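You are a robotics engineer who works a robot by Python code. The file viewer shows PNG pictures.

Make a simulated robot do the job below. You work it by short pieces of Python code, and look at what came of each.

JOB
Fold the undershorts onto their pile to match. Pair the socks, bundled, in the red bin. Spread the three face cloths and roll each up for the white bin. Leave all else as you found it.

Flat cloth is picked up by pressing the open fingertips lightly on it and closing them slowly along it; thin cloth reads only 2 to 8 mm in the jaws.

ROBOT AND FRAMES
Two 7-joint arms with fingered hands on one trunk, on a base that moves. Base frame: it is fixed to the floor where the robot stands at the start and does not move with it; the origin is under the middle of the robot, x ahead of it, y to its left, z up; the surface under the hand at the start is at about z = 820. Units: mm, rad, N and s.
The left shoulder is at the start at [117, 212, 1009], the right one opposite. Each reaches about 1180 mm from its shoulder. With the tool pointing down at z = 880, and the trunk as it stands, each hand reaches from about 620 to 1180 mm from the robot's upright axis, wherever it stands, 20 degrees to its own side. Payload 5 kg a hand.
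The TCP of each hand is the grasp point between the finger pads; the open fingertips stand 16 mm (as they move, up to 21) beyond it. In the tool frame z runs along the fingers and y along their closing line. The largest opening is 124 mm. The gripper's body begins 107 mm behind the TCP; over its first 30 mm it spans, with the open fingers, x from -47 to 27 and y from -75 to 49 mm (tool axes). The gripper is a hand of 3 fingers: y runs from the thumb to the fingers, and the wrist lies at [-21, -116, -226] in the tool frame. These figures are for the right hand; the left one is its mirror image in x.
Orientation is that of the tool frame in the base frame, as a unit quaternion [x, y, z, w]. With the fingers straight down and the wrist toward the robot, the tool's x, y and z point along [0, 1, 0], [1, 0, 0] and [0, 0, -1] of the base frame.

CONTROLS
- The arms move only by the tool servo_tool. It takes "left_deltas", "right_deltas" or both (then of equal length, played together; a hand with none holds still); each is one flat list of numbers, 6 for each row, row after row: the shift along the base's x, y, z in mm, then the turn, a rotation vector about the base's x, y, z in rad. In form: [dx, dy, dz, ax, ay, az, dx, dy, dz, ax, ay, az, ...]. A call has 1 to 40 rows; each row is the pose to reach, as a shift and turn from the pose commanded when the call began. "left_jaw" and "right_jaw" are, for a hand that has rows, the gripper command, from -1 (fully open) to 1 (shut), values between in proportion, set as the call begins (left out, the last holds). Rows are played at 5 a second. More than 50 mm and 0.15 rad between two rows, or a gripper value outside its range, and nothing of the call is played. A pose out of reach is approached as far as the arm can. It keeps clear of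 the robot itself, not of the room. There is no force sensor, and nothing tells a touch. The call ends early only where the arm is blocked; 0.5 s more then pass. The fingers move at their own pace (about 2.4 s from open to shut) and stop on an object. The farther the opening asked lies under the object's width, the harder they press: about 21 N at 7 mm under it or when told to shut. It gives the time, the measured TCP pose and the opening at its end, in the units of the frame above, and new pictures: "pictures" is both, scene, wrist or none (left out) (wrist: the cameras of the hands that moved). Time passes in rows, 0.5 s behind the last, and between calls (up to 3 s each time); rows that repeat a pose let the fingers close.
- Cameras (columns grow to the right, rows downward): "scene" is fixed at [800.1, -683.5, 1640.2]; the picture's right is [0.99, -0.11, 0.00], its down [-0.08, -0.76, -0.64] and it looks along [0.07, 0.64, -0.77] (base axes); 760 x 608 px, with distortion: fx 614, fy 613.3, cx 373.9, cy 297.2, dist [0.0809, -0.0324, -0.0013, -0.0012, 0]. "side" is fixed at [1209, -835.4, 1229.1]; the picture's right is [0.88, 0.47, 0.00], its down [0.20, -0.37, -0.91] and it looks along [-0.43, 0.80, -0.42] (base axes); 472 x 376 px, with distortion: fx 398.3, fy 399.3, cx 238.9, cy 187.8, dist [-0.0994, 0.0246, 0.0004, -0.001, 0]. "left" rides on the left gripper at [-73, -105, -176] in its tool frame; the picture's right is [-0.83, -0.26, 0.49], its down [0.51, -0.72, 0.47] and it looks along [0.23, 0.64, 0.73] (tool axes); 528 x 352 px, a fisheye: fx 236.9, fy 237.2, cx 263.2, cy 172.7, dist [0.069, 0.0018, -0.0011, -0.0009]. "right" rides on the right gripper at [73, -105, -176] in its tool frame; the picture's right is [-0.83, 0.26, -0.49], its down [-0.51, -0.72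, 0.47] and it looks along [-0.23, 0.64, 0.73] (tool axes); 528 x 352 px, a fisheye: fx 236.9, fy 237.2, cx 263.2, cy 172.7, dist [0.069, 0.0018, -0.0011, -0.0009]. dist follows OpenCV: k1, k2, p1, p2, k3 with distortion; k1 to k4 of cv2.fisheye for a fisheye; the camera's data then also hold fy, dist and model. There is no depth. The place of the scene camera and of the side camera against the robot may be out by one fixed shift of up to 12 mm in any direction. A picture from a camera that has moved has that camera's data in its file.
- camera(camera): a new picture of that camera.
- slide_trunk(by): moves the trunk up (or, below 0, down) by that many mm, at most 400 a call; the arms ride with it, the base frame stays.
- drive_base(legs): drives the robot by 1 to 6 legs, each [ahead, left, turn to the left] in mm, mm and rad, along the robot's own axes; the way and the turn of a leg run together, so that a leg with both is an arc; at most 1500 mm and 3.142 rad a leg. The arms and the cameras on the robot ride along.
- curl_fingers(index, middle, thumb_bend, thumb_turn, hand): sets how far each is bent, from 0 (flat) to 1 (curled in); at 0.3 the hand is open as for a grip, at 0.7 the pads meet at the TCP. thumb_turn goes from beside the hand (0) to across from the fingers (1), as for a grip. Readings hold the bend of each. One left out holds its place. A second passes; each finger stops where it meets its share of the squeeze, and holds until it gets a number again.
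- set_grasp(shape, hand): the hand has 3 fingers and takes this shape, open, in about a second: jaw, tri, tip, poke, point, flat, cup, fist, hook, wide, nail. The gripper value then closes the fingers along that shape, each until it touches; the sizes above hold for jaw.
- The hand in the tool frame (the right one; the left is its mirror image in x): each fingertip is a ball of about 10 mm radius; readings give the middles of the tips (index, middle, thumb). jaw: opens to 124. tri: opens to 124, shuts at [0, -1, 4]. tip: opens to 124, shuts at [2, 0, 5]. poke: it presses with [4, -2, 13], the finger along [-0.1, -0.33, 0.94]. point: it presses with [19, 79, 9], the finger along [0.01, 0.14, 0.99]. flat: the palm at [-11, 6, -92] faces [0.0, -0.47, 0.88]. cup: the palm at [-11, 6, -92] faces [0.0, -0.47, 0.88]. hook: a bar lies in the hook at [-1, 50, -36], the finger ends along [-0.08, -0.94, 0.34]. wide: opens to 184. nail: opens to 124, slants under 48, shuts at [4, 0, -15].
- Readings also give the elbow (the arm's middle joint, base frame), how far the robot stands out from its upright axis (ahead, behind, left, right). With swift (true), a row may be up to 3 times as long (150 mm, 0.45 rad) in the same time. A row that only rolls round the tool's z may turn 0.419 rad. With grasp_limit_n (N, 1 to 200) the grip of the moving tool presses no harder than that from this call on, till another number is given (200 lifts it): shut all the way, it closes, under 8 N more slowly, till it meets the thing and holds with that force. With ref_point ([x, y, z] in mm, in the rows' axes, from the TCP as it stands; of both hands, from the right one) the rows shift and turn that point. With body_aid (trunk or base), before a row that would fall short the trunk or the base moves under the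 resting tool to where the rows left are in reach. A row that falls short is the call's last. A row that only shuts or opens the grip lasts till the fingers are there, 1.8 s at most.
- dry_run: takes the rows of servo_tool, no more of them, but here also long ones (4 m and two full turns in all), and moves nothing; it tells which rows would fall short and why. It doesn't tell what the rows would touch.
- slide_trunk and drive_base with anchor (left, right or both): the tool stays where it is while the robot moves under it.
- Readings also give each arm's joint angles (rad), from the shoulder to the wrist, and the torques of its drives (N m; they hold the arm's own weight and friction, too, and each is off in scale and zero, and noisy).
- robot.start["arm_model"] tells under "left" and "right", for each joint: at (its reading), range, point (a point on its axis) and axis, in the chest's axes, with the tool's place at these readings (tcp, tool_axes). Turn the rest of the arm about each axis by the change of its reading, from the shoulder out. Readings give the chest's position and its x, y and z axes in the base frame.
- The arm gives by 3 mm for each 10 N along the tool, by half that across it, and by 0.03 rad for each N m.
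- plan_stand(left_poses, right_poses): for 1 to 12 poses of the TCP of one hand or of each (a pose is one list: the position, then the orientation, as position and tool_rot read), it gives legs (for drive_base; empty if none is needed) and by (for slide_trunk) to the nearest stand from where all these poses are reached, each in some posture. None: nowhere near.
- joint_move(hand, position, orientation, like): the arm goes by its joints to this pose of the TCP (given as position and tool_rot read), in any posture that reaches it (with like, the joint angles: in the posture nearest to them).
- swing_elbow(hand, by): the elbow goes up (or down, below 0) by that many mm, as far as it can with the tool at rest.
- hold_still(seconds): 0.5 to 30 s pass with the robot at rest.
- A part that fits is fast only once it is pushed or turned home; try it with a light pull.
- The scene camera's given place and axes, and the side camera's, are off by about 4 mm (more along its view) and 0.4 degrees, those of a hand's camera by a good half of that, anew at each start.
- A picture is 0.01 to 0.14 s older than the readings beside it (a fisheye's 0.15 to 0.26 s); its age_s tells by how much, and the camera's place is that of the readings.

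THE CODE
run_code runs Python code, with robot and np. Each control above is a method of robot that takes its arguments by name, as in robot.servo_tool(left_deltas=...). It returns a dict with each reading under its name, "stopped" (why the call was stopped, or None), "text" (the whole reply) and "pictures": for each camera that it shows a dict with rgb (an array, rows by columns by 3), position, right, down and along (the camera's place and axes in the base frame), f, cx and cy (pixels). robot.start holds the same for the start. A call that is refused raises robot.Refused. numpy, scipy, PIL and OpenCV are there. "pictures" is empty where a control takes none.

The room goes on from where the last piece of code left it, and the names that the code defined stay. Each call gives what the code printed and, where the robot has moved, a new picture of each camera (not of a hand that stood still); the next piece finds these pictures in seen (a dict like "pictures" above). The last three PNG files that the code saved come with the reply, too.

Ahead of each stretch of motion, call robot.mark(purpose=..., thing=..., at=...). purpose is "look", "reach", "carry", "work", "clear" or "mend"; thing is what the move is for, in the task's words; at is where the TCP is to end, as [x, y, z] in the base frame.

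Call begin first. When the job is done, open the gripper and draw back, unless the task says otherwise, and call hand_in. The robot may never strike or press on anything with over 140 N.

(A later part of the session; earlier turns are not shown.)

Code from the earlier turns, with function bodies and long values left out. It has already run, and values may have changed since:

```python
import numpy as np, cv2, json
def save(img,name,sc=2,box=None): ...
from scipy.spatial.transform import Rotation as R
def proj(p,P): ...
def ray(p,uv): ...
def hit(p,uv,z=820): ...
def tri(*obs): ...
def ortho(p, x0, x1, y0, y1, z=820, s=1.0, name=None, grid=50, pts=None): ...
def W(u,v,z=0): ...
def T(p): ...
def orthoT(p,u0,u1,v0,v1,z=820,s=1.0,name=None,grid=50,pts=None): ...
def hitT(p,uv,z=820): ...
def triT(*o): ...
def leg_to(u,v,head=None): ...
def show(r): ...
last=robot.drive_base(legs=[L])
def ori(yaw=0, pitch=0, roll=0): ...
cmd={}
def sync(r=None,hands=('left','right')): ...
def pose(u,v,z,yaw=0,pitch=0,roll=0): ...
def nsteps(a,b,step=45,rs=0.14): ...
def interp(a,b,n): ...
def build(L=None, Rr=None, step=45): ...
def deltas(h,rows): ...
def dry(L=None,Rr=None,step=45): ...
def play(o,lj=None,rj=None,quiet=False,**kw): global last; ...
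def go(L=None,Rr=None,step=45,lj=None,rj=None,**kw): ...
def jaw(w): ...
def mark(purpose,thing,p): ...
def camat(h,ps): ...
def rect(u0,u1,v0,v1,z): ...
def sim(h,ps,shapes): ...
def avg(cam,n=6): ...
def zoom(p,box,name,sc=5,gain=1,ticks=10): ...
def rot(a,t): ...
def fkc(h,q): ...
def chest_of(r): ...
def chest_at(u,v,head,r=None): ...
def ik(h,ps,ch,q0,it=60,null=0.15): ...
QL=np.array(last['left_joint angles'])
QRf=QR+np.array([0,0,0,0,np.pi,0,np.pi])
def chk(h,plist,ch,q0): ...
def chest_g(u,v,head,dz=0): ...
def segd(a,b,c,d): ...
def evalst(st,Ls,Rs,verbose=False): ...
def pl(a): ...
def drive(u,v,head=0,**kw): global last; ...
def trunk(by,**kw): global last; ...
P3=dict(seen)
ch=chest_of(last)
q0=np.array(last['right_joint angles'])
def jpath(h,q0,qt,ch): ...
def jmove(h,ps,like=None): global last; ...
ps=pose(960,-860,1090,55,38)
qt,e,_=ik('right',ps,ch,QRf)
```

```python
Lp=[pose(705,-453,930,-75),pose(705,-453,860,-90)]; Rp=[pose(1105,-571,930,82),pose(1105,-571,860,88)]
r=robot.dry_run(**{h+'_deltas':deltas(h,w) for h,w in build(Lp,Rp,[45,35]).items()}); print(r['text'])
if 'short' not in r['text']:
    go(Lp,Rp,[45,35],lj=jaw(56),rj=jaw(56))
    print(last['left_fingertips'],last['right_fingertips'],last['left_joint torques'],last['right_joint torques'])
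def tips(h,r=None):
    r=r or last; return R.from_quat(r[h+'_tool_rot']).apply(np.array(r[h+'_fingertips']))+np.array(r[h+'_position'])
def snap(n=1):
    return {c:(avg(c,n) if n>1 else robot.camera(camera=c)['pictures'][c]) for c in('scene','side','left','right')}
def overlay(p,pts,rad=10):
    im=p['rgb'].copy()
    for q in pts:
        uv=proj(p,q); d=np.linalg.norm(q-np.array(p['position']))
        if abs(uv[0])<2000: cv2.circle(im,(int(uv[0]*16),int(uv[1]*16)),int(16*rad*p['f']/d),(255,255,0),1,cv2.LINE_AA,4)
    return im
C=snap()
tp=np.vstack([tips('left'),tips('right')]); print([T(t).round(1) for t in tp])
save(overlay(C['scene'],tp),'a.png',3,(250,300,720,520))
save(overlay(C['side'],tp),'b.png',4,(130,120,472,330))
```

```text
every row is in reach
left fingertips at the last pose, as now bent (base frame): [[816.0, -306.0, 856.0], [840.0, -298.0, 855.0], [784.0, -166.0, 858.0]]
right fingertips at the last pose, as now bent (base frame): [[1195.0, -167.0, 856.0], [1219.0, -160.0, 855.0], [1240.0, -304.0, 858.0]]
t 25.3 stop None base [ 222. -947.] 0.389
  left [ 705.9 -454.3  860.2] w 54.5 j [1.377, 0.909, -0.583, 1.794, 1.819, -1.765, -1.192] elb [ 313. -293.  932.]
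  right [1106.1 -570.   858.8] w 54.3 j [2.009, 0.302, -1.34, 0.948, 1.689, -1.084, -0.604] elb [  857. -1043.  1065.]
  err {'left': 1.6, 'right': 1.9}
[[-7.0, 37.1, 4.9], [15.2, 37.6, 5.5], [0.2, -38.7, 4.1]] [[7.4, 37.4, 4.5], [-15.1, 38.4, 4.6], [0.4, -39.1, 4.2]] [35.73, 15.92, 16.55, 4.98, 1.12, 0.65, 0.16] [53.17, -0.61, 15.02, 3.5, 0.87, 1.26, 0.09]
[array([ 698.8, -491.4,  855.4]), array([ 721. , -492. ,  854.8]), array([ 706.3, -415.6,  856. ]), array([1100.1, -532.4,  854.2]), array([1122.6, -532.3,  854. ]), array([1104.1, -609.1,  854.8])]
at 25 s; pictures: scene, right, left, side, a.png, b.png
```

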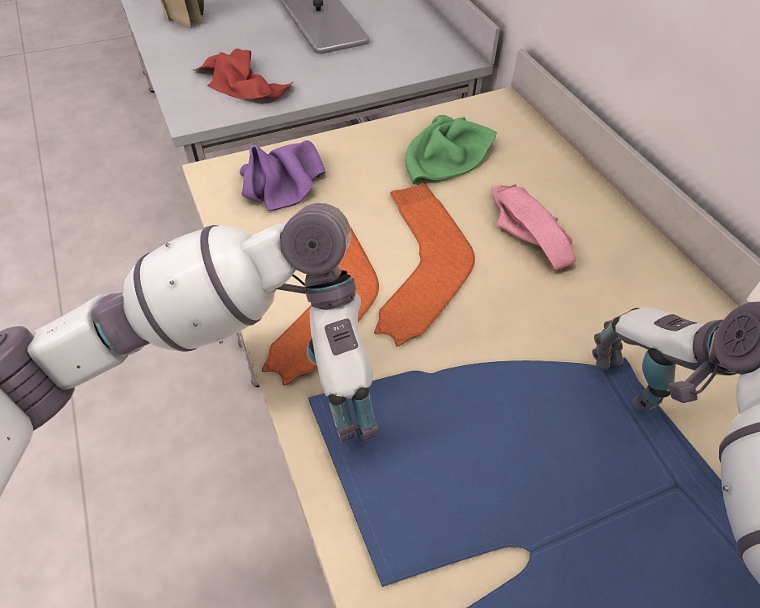

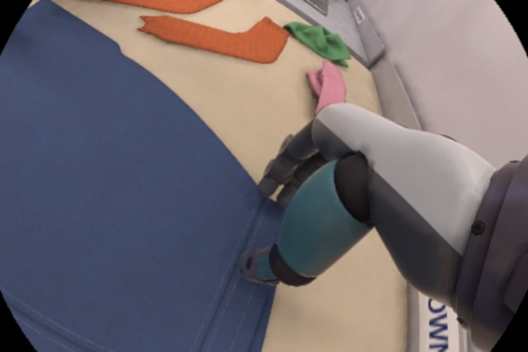

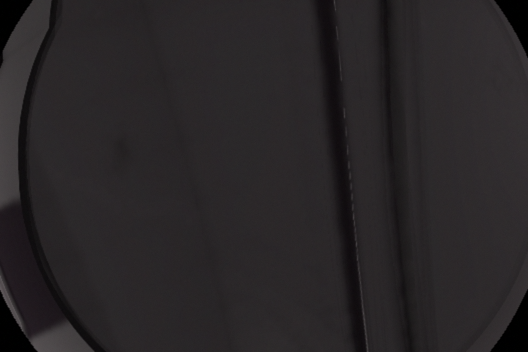

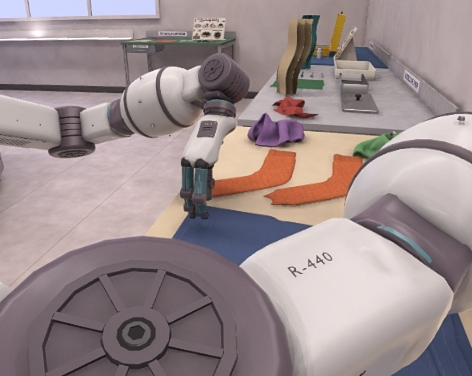

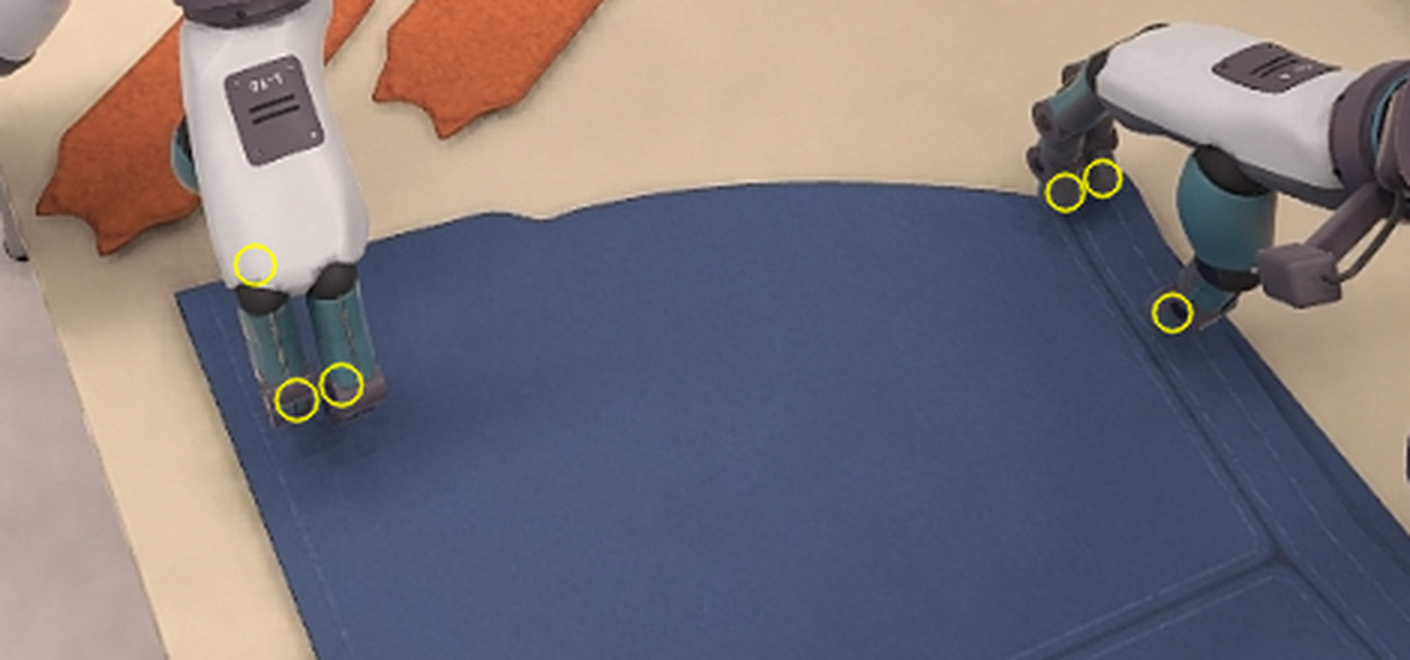

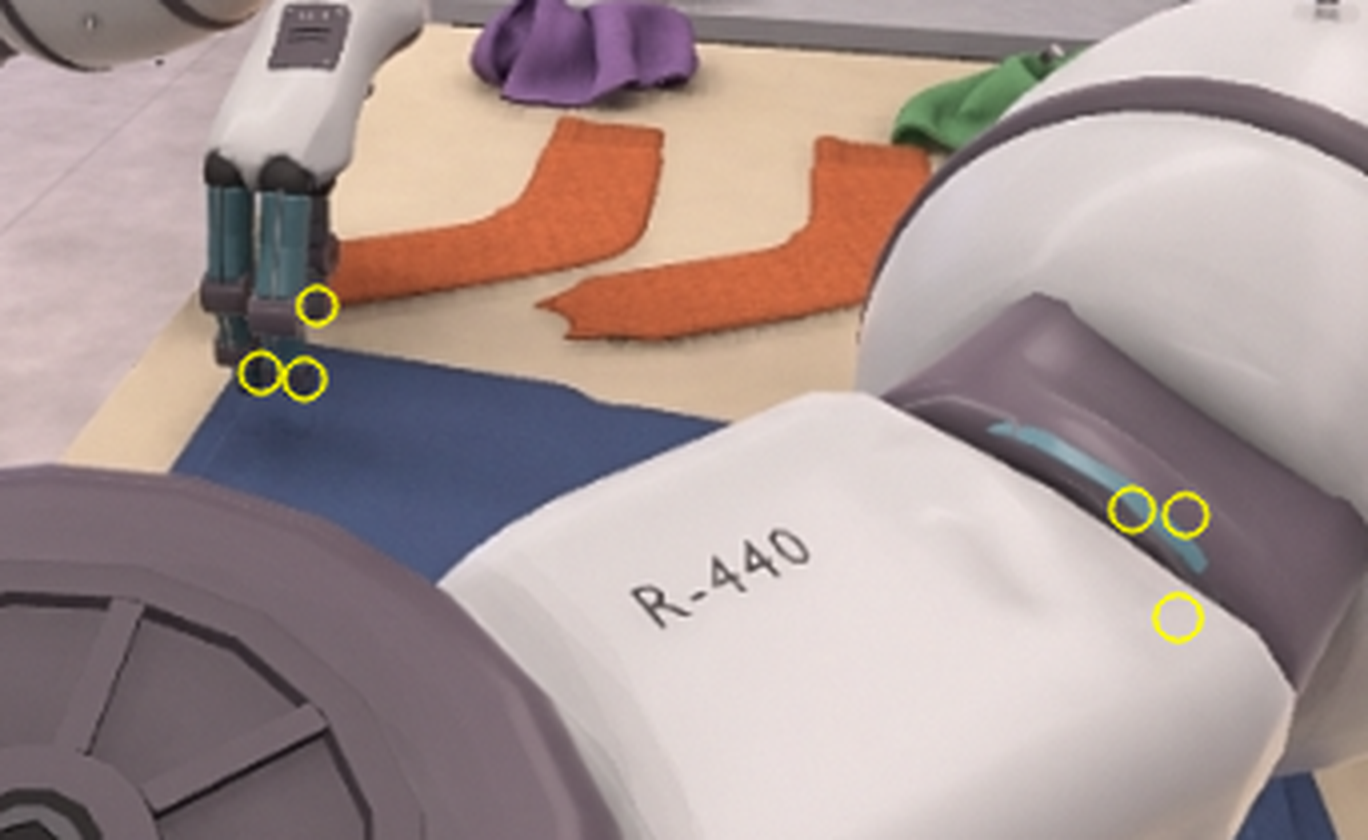

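```python
ref=last
def force(h,r,r0):
    c,A=chest_of(r); t,Rt,pts,axs=fkc(h,r[h+'_joint angles']); J=(A@np.cross(axs,t-pts).T)/1000
    dt=np.array(r[h+'_joint torques'])-np.array(r0[h+'_joint torques'])
    return T(-np.linalg.lstsq(J.T,dt,rcond=None)[0]).round(1)
go([pose(705,-453,834,-90)],[pose(1105,-571,835,88)],9)
for h in('left','right'): print(force(h,last,ref),last[h+'_fingertips'],[T(t).round(1) for t in tips(h)])
```

```text
t 26.3 stop None base [ 222. -947.] 0.389
  left [ 706.  -455.3  837.9] w 54.5 j [1.344, 0.908, -0.586, 1.785, 1.796, -1.74, -1.223] elb [ 308. -296.  925.]
  right [1105.  -571.9  838.8] w 54.3 j [1.979, 0.297, -1.333, 0.937, 1.677, -1.065, -0.621] elb [  855. -1039.  1053.]
  err {'left': 4.6, 'right': 3.9}
[ 4.1 -0.1  9. ] [[-7.0, 37.1, 4.9], [15.2, 37.6, 5.5], [0.2, -38.7, 4.1]] [array([ 698.9, -492.4,  833.1]), array([ 721.2, -492.9,  832.6]), array([ 706.2, -416.6,  833.6])]
[0.6 1.  3.6] [[7.4, 37.4, 4.5], [-14.9, 36.8, 5.6], [0.4, -39.1, 4.2]] [array([1098.9, -534.3,  834.2]), array([1121.2, -535.6,  833.1]), array([1103.2, -611. ,  834.7])]
at 26 s; pictures: scene, right, left, side
```

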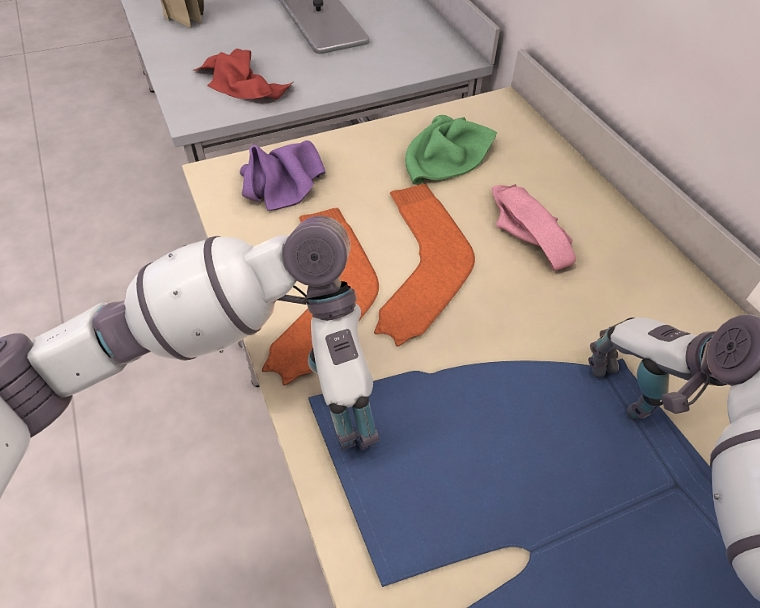

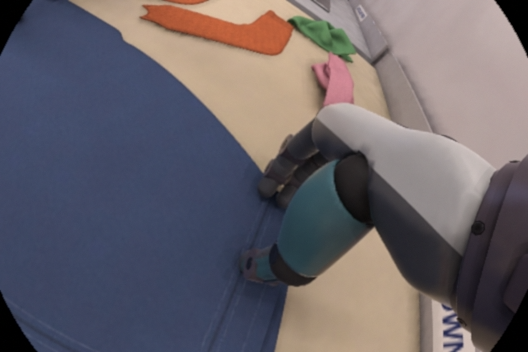

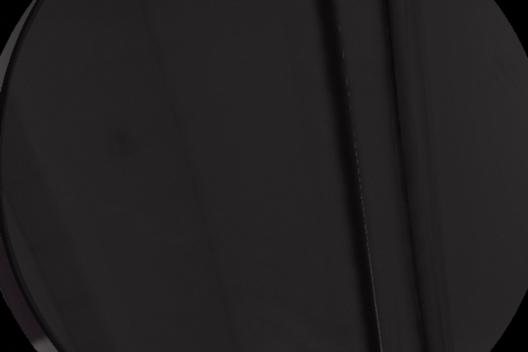

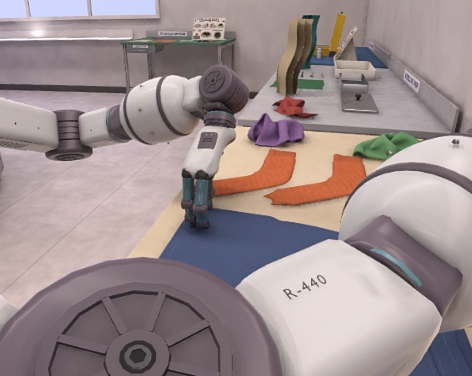

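```python
def hold(h,n): return [cmd[h]]*n
o={'left':interp(cmd['left'],pose(705,-475,835,-90),5),'right':interp(cmd['right'],pose(1105,-593,836,88),5)}
for h in o: o[h]+= [o[h][-1]]*2
play(o,1,1)
for h in('left','right'): print(force(h,last,ref),last[h+'_fingertips'],[T(t).round(1) for t in tips(h)])
C=snap()
zoom(C['right'],(180,130,340,300),'a.png',5,1.5)
zoom(C['scene'],(290,330,690,480),'b.png',3,1.3)
```

```text
t 28.1 stop None base [ 222. -947.] 0.387
  left [ 706.3 -475.9  837.3] w 19.4 j [1.342, 0.894, -0.592, 1.827, 1.789, -1.726, -1.178] elb [ 314. -300.  921.]
  right [1105.8 -592.9  839.1] w 12.4 j [1.986, 0.351, -1.356, 1.0, 1.696, -1.058, -0.609] elb [  861. -1064.  1054.]
  err {'left': 2.8, 'right': 3.2}
[ 2.5 -1.2  7.2] [[-8.5, 15.6, 4.9], [15.5, 13.0, 4.7], [0.3, -26.6, 3.0]] [array([ 697.8, -491.5,  832.4]), array([ 721.8, -489. ,  832.7]), array([ 706.7, -449.3,  834.2])]
[-2.   0.6  3.9] [[8.9, 15.5, 5.9], [-14.8, 16.8, 5.3], [0.9, -18.5, 4.0]] [array([1097.5, -577.1,  833.1]), array([1121.2, -576.6,  833.8]), array([1104.3, -611.4,  835.2])]
at 28 s; pictures: scene, right, left, side, a.png, b.png
```

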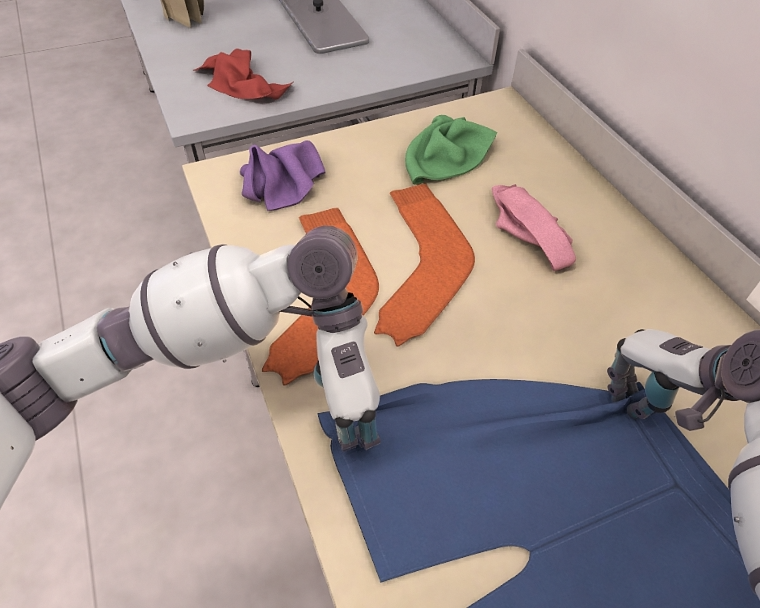

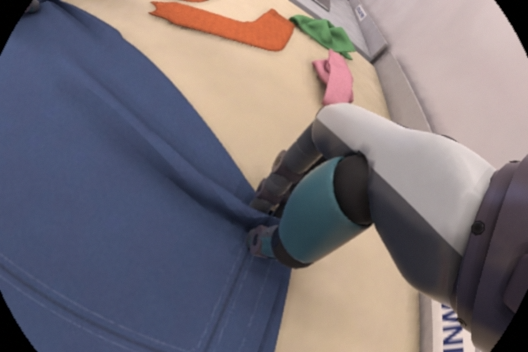

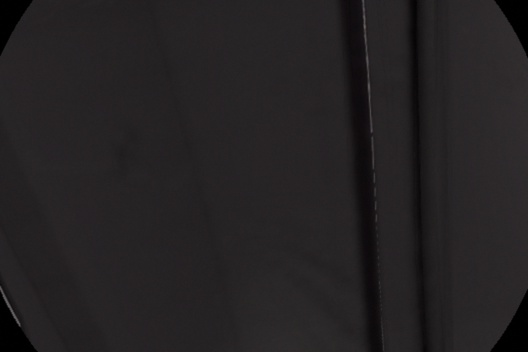

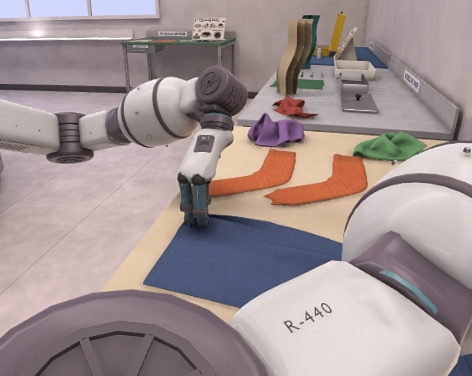

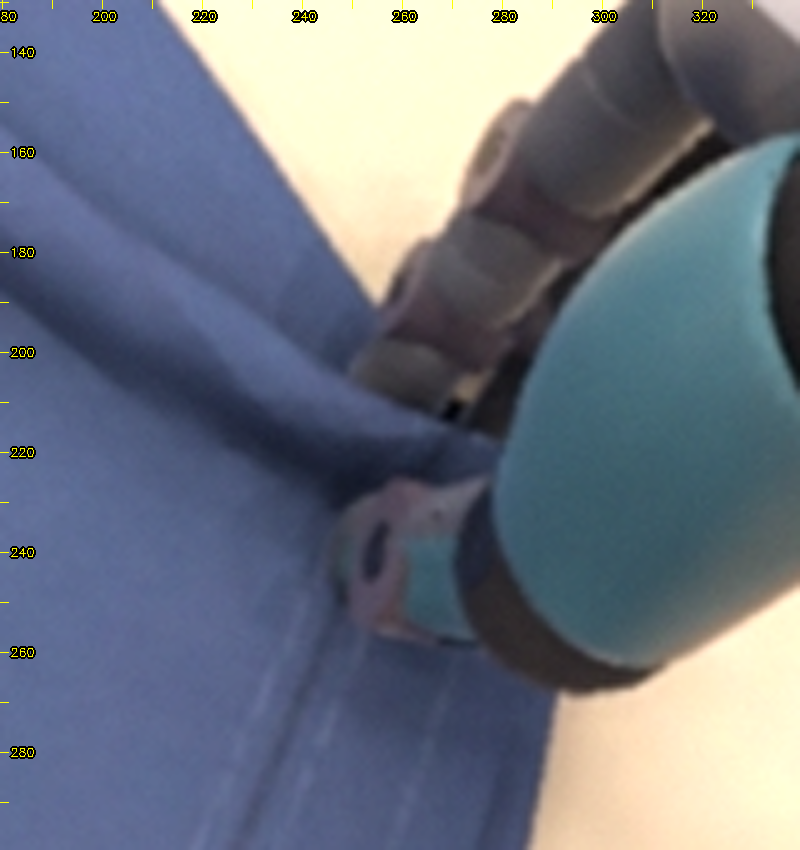

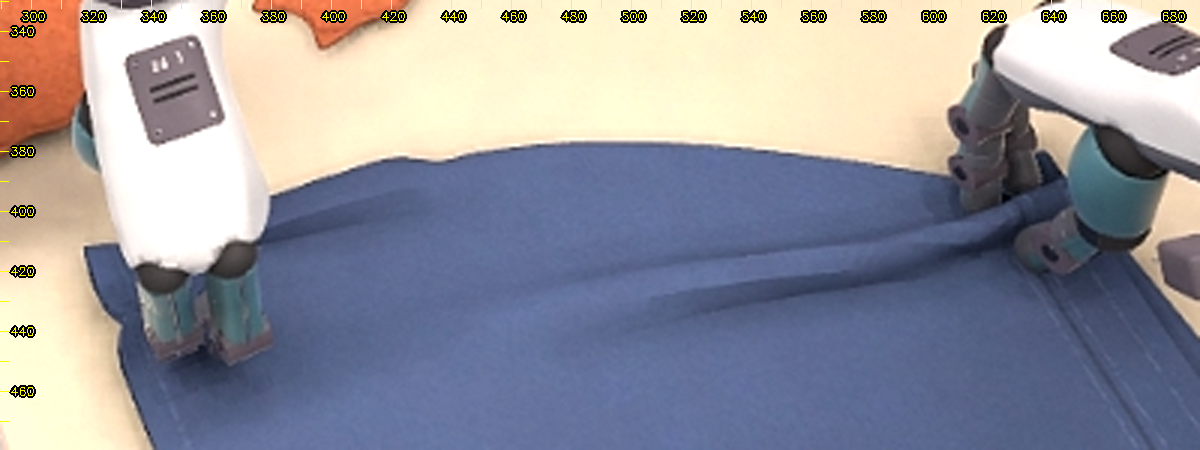

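```python
r=robot.camera(camera='scene'); print(r.get('left_grip_width'),r.get('right_grip_width'))
VC=-717
def foldpose(t):
    a=np.pi*t; k=0.80
    L=pose(705,VC+238*np.cos(a),837+13*t+238*k*np.sin(a),-90,-28*t)
    Rr=pose(1103,VC+121*np.cos(a),838+12*t+121*k*np.sin(a),88,32*t)
    return L,Rr
ts=np.linspace(0,1,25)[1:]
rows=[foldpose(t) for t in ts]
o={'left':[a for a,b in rows],'right':[b for a,b in rows]}
print(robot.dry_run(**{h+'_deltas':deltas(h,w) for h,w in o.items()})['text'])
mark('work','undershorts',rows[-1][0])
play({h:w[:7] for h,w in o.items()})
```

```text
None None
every row is in reach
left fingertips at the last pose, as now bent (base frame): [[940.0, -724.0, 844.0], [963.0, -717.0, 844.0], [943.0, -705.0, 855.0]]
right fingertips at the last pose, as now bent (base frame): [[1285.0, -483.0, 849.0], [1309.0, -479.0, 848.0], [1299.0, -502.0, 838.0]]
t 31.8 stop None base [ 222. -947.] 0.389
  left [ 706.1 -571.7  991.5] w 0.1 j [1.728, 0.824, -0.773, 2.0, 1.878, -1.775, -0.777] elb [ 400. -289. 1008.]
  right [1102.5 -645.1  918.4] w 0.0 j [1.981, 0.527, -1.248, 1.21, 1.765, -1.035, -0.6] elb [  862. -1150.  1061.]
  err {'left': 1.2, 'right': 1.8}
at 32 s; pictures: scene, right, left, side
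```

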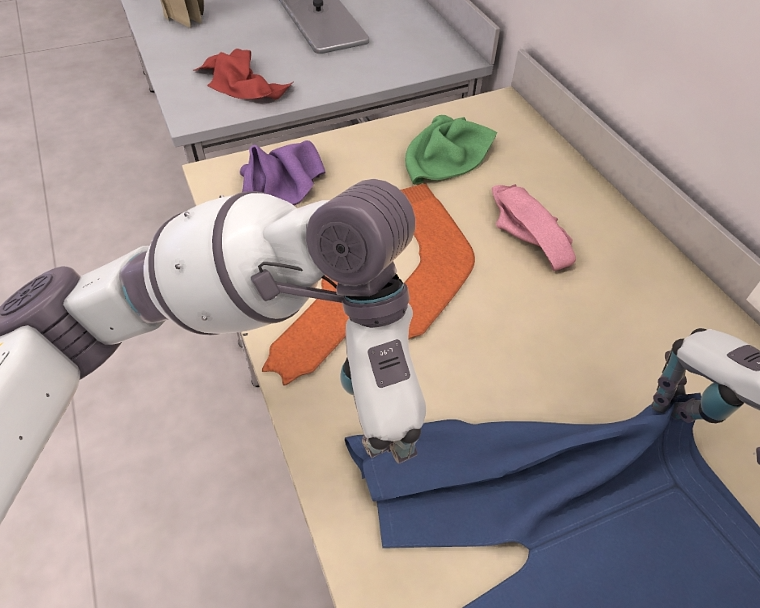

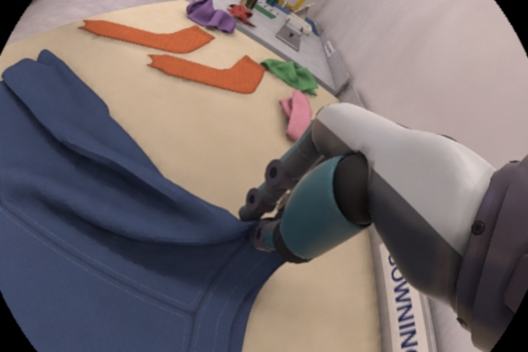

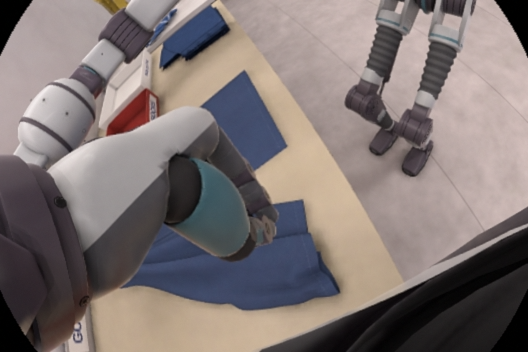

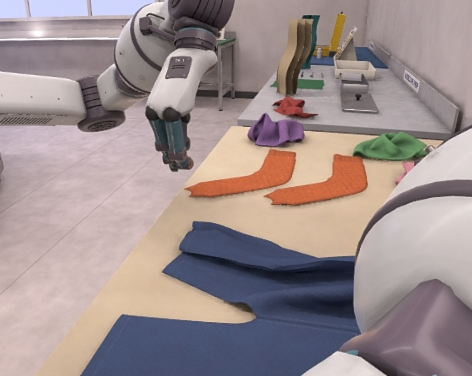

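```python
C=snap(3)
print(last['left_fingertips'],last['right_fingertips'],last['left_bend'],last['right_bend'])
zoom(C['scene'],(320,370,740,608),'a.png',3.5,1.5)
zoom(C['side'],(130,190,370,340),'b.png',6,1.5)
zoom(C['left'],(190,170,370,330),'c.png',6,1.5)
```

```text
[[-5.2, 4.0, 3.7], [15.7, -0.6, 2.0], [0.8, -7.0, 1.1]] [[15.8, 0.0, 3.8], [-15.8, 7.0, 5.3], [-1.7, -13.3, 4.7]] [0.71, 0.73, 0.69, 1.0] [0.71, 0.7, 0.69, 1.0]
at 32 s; pictures: a.png, b.png, c.png
```

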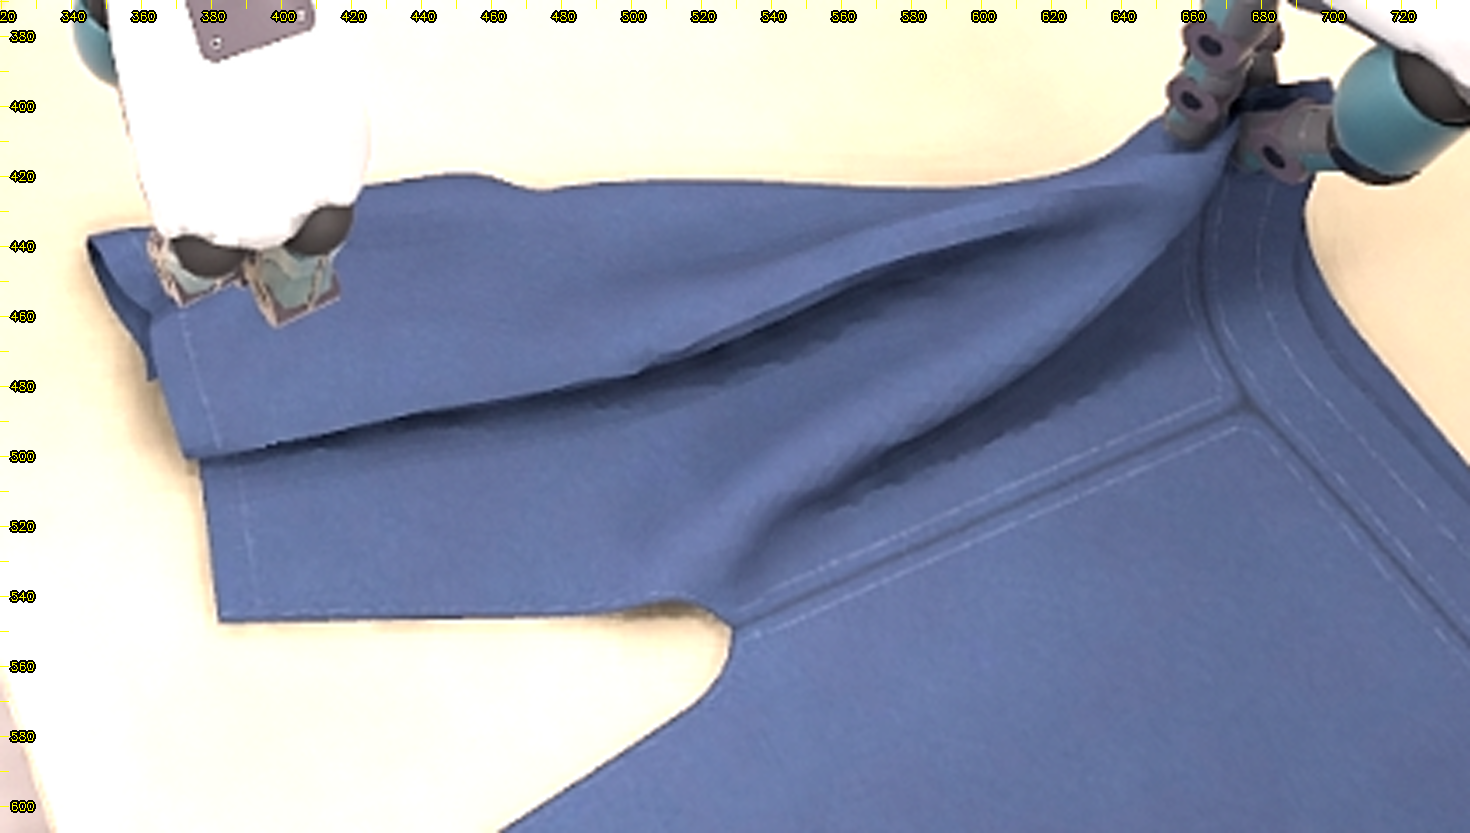

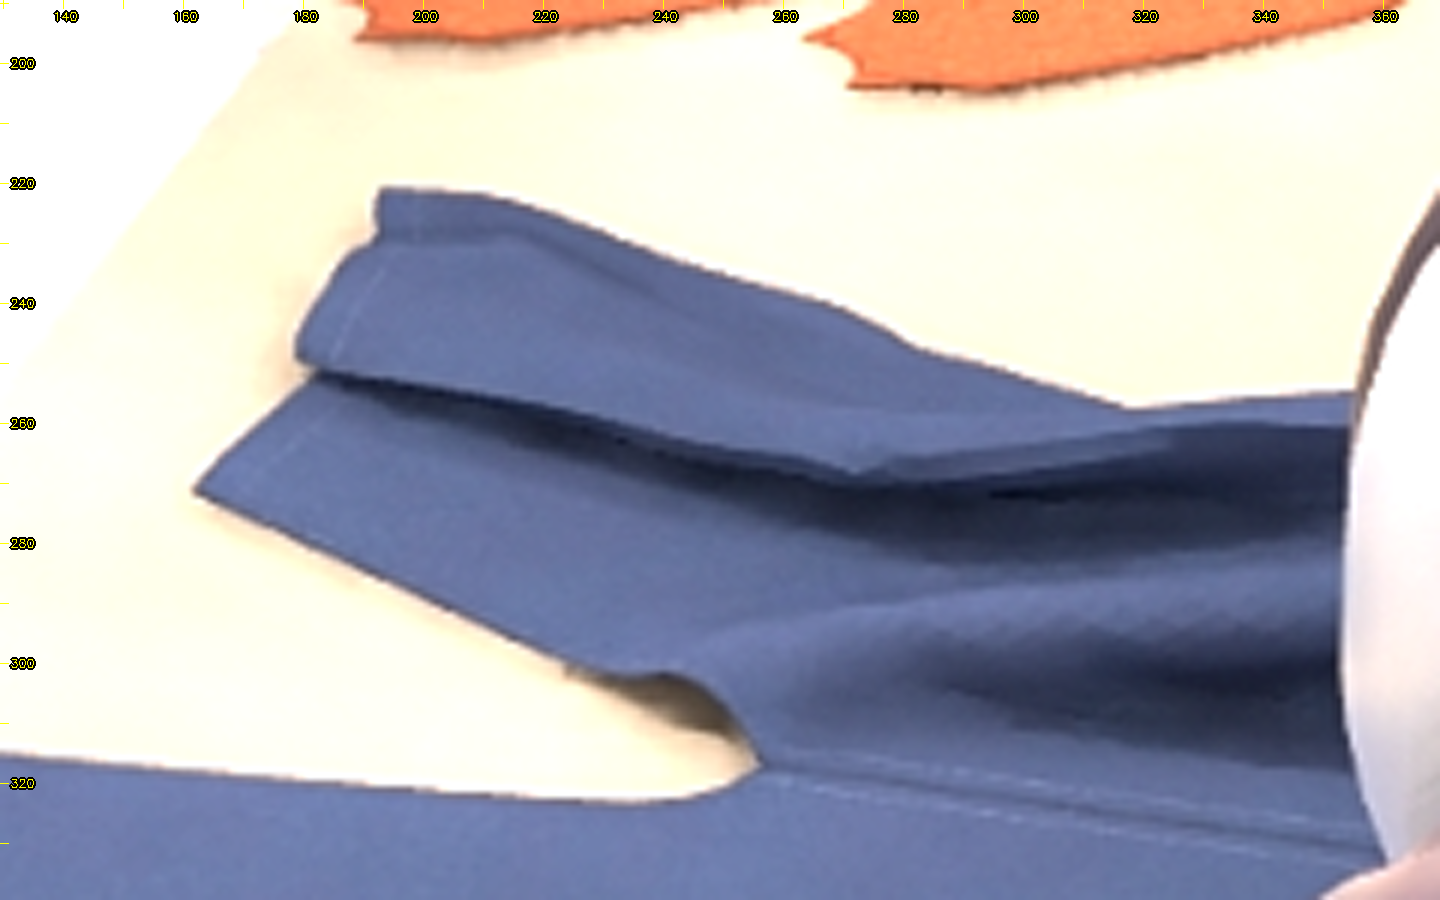

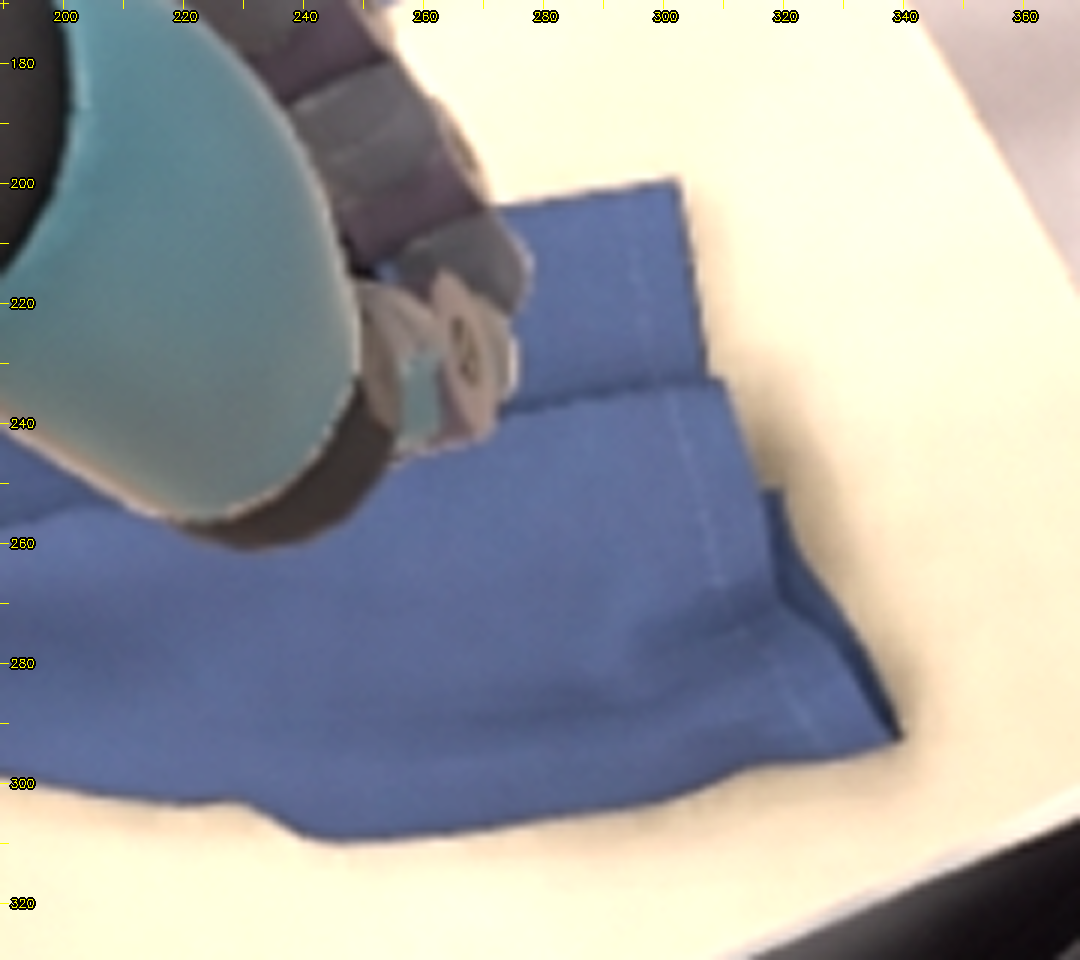

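```python
print(triT((C['scene'],(345,437)),(C['side'],(193,221)),(C['left'],(339.5,292.5))))
print(triT((C['scene'],(372,500)),(C['side'],(179,249)),(C['left'],(309.5,233))))
print(triT((C['scene'],(382,547)),(C['side'],(162,271)),(C['left'],(302,199.5))))
print(triT((C['scene'],(470,423.5)),(C['side'],(282,247)),(C['left'],(229,303))))
orthoT(C['scene'],600,1200,-800,-350,z=828,name='a.png',s=1.8)
orthoT(C['left'],600,1200,-1100,-350,z=828,name='b.png',s=1.5)
```

```text
(array([ 694.7, -486.1,  834.8]), [1.0, 2.5, 1.8])
(array([ 698. , -583.5,  831.8]), [1.9, 1.1, 2.9])
(array([ 687.6, -641.2,  823.6]), [1.9, 1.0, 2.8])
(array([ 875.1, -533.3,  827.8]), [2.1, 1.0, 1.7])
at 32 s; pictures: a.png, b.png
```

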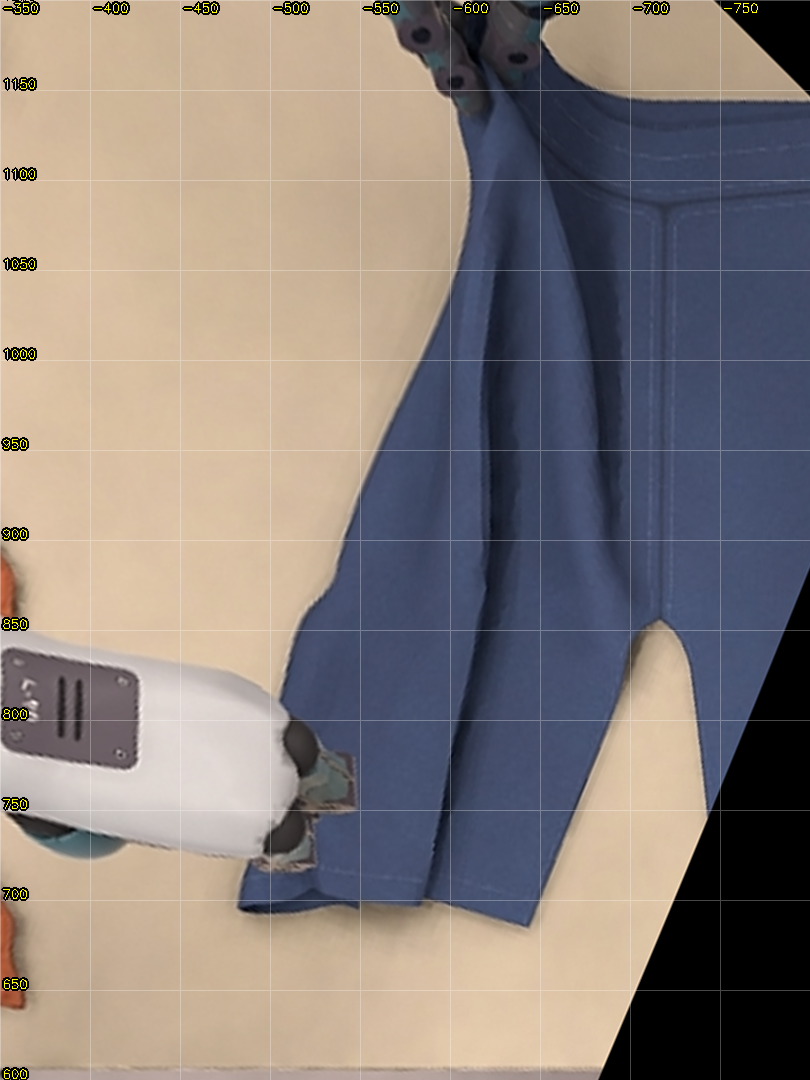

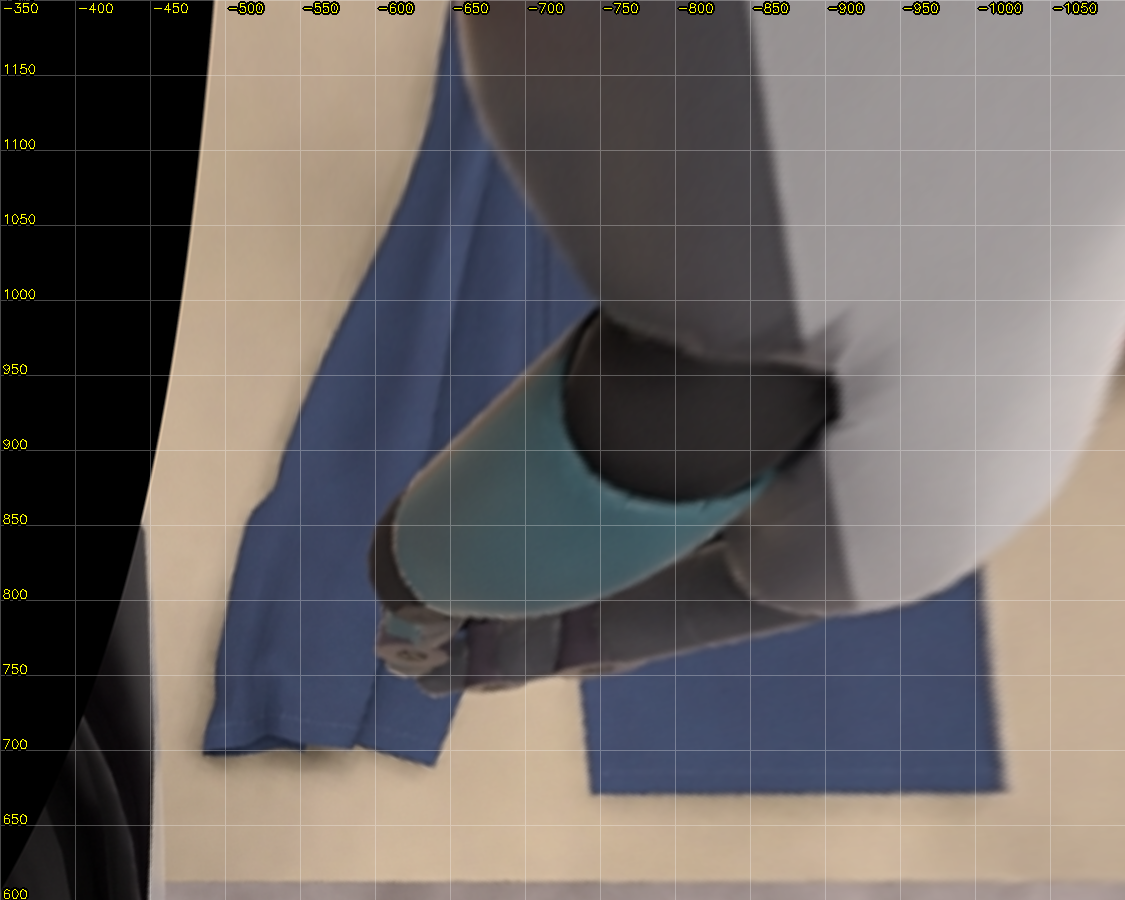

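```python
def gap(h,r=None):
    t=np.array((r or last)[h+'_fingertips']); return np.linalg.norm(t[:2]-t[2],axis=1).round(1)
mark('mend','undershorts',pose(728,-537,838))
go([pose(726,-540,900,-95,2),pose(728,-537,865,-97,3),pose(728,-537,837,-97,3)],None,[20,20,10],lj=jaw(64),grasp_limit_n=12)
print([T(t).round(1) for t in tips('left')])
o={'left':interp(cmd['left'],pose(726,-562,838,-97,3),7)}; o['left']+=[o['left'][-1]]*3
play(o,1)
print([T(t).round(1) for t in tips('left')],last['left_fingertips'],gap('left'),gap('right'))
C=snap(2)
zoom(C['scene'],(320,370,520,570),'a.png',5,1.5)
zoom(C['side'],(130,170,330,320),'b.png',6,1.5)
```

```text
t 34.5 stop None base [ 222. -947.] 0.389
  left [ 728.6 -538.1  838. ] w 62.4 j [1.466, 0.843, -0.775, 1.82, 1.855, -1.676, -1.201] elb [ 354. -303.  933.]
  right [1102.3 -645.1  918.6] w 0.0 j [1.979, 0.527, -1.248, 1.208, 1.765, -1.033, -0.6] elb [  862. -1150.  1061.]
  err {'left': 1.6}
[array([ 715.3, -577.9,  835. ]), array([ 739.7, -582.6,  835.1]), array([ 734.1, -495.3,  832.2])]
t 37.0 stop None base [ 222. -947.] 0.389
  left [ 727.5 -564.5  840.3] w 0.1 j [1.461, 0.824, -0.78, 1.859, 1.847, -1.656, -1.154] elb [ 360. -307.  926.]
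  right [1102.4 -645.1  918.4] w 0.0 j [1.979, 0.527, -1.248, 1.208, 1.765, -1.033, -0.6] elb [  862. -1150.  1061.]
  err {'left': 3.7}
[array([ 717.7, -572.2,  834.7]), array([ 742.6, -577.4,  835.4]), array([ 728.6, -549.3,  835.1])] [[-8.8, 8.6, 6.0], [16.5, 10.7, 5.5], [-0.8, -15.4, 4.4]] [25.3 31.3] [20.9 23.8]
at 37 s; pictures: scene, left, side, a.png, b.png
```

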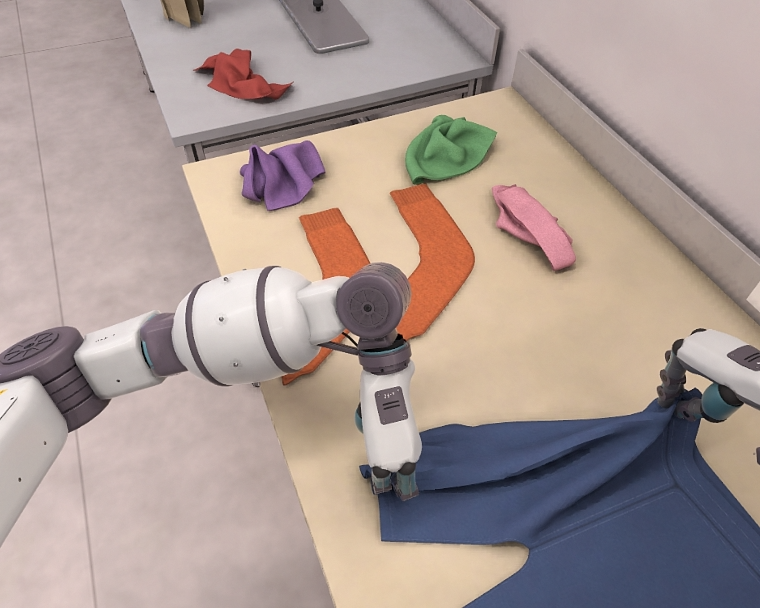

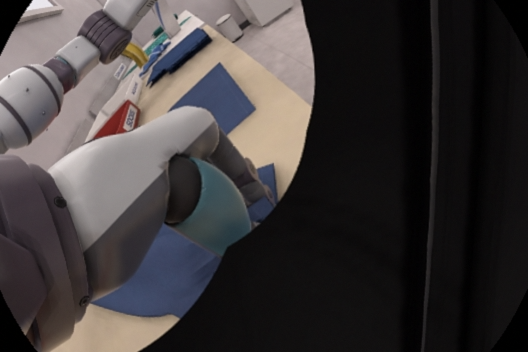

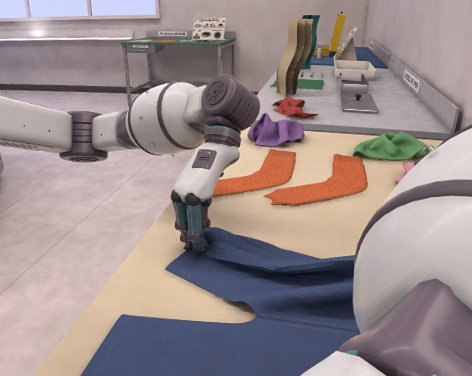

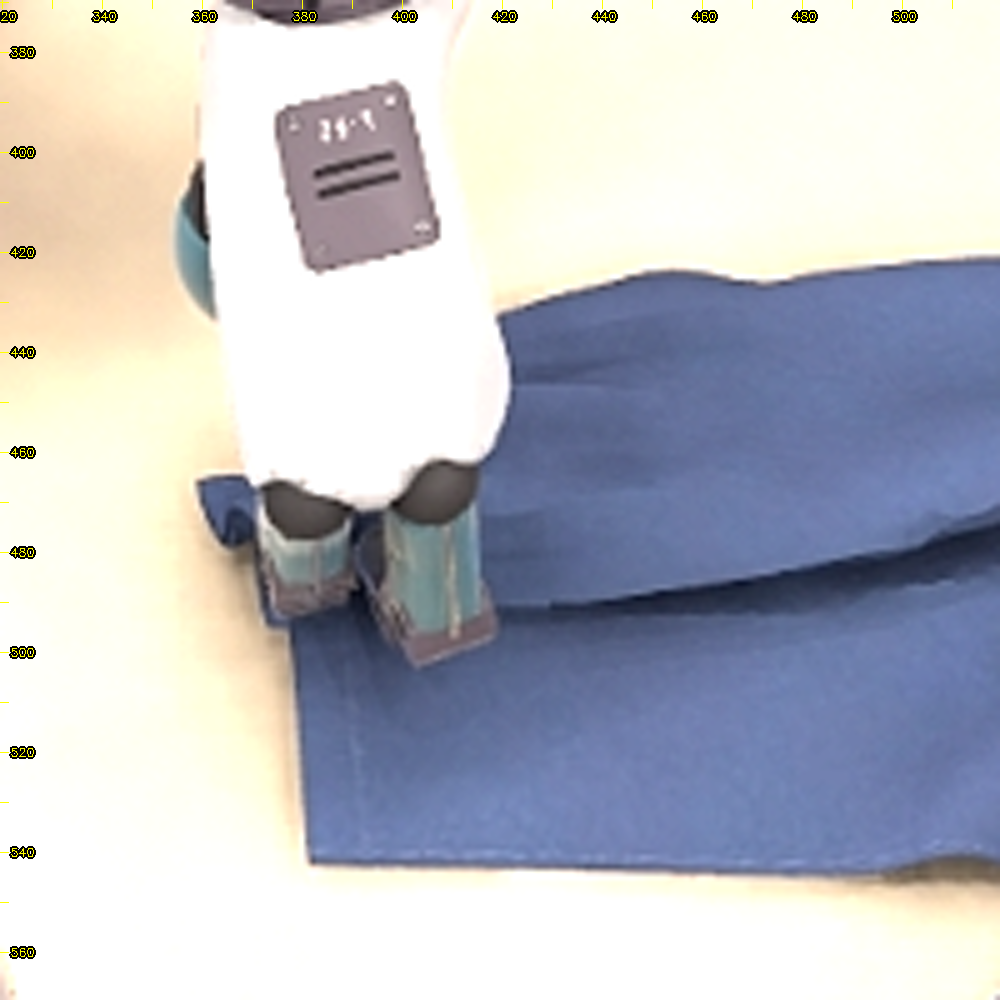

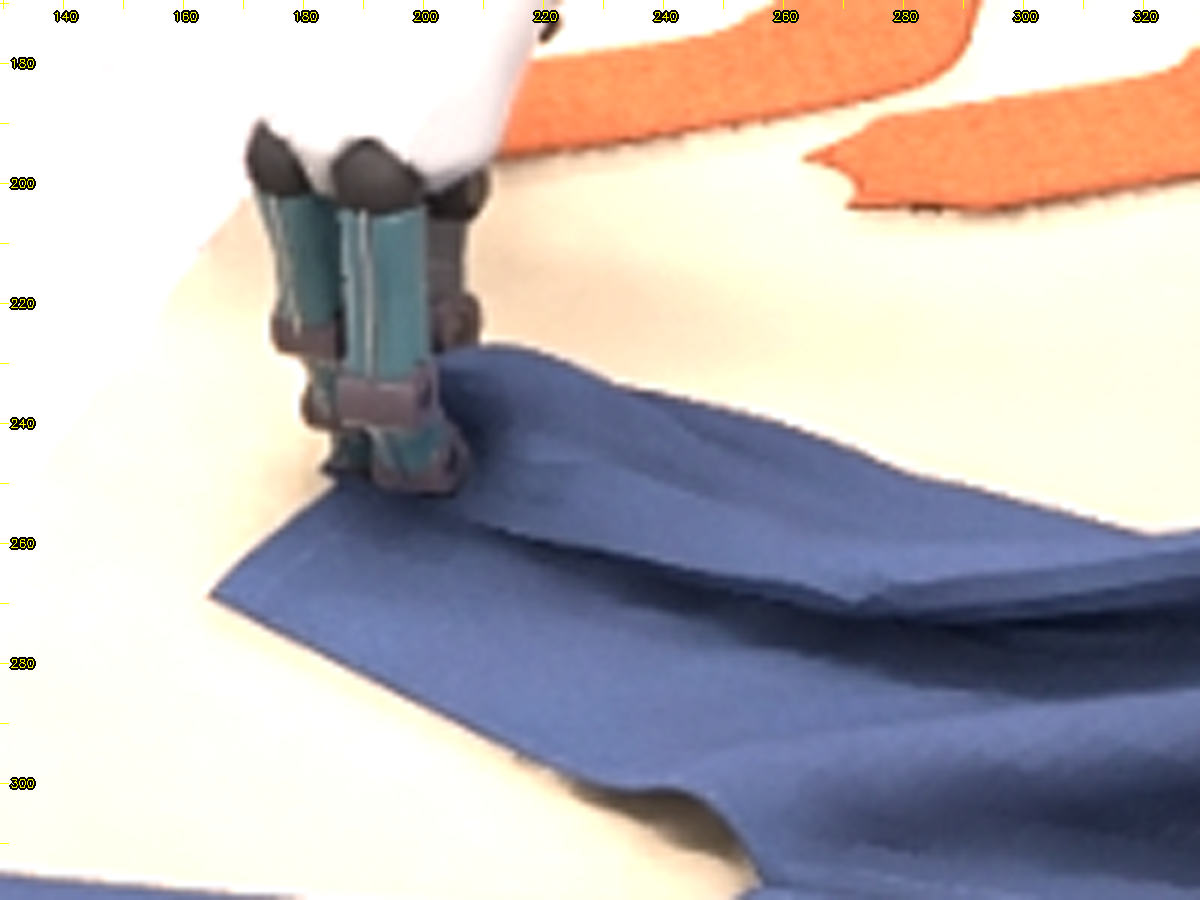

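```python
mark('work','undershorts',rows[-1][0])
go([pose(720,-568,870,-95,0),pose(712,-580,930,-92,-4),foldpose(8/24)[0]],None,[15,22,30])
print(last['left_fingertips'],gap('left'),gap('right'))
```

```text
t 39.7 stop None base [ 222. -947.] 0.389
  left [ 705.5 -599.7 1006.6] w 0.0 j [1.763, 0.778, -0.787, 2.025, 1.874, -1.784, -0.7] elb [ 425. -297. 1017.]
  right [1102.8 -644.1  919. ] w 0.0 j [1.979, 0.527, -1.248, 1.21, 1.765, -1.035, -0.599] elb [  862. -1150.  1061.]
  err {'left': 1.8}
[[-8.6, 5.8, 5.1], [15.9, 8.1, 5.0], [-0.5, -15.0, 4.1]] [22.3 28.3] [20.9 23.8]
at 40 s; pictures: scene, left, side
```

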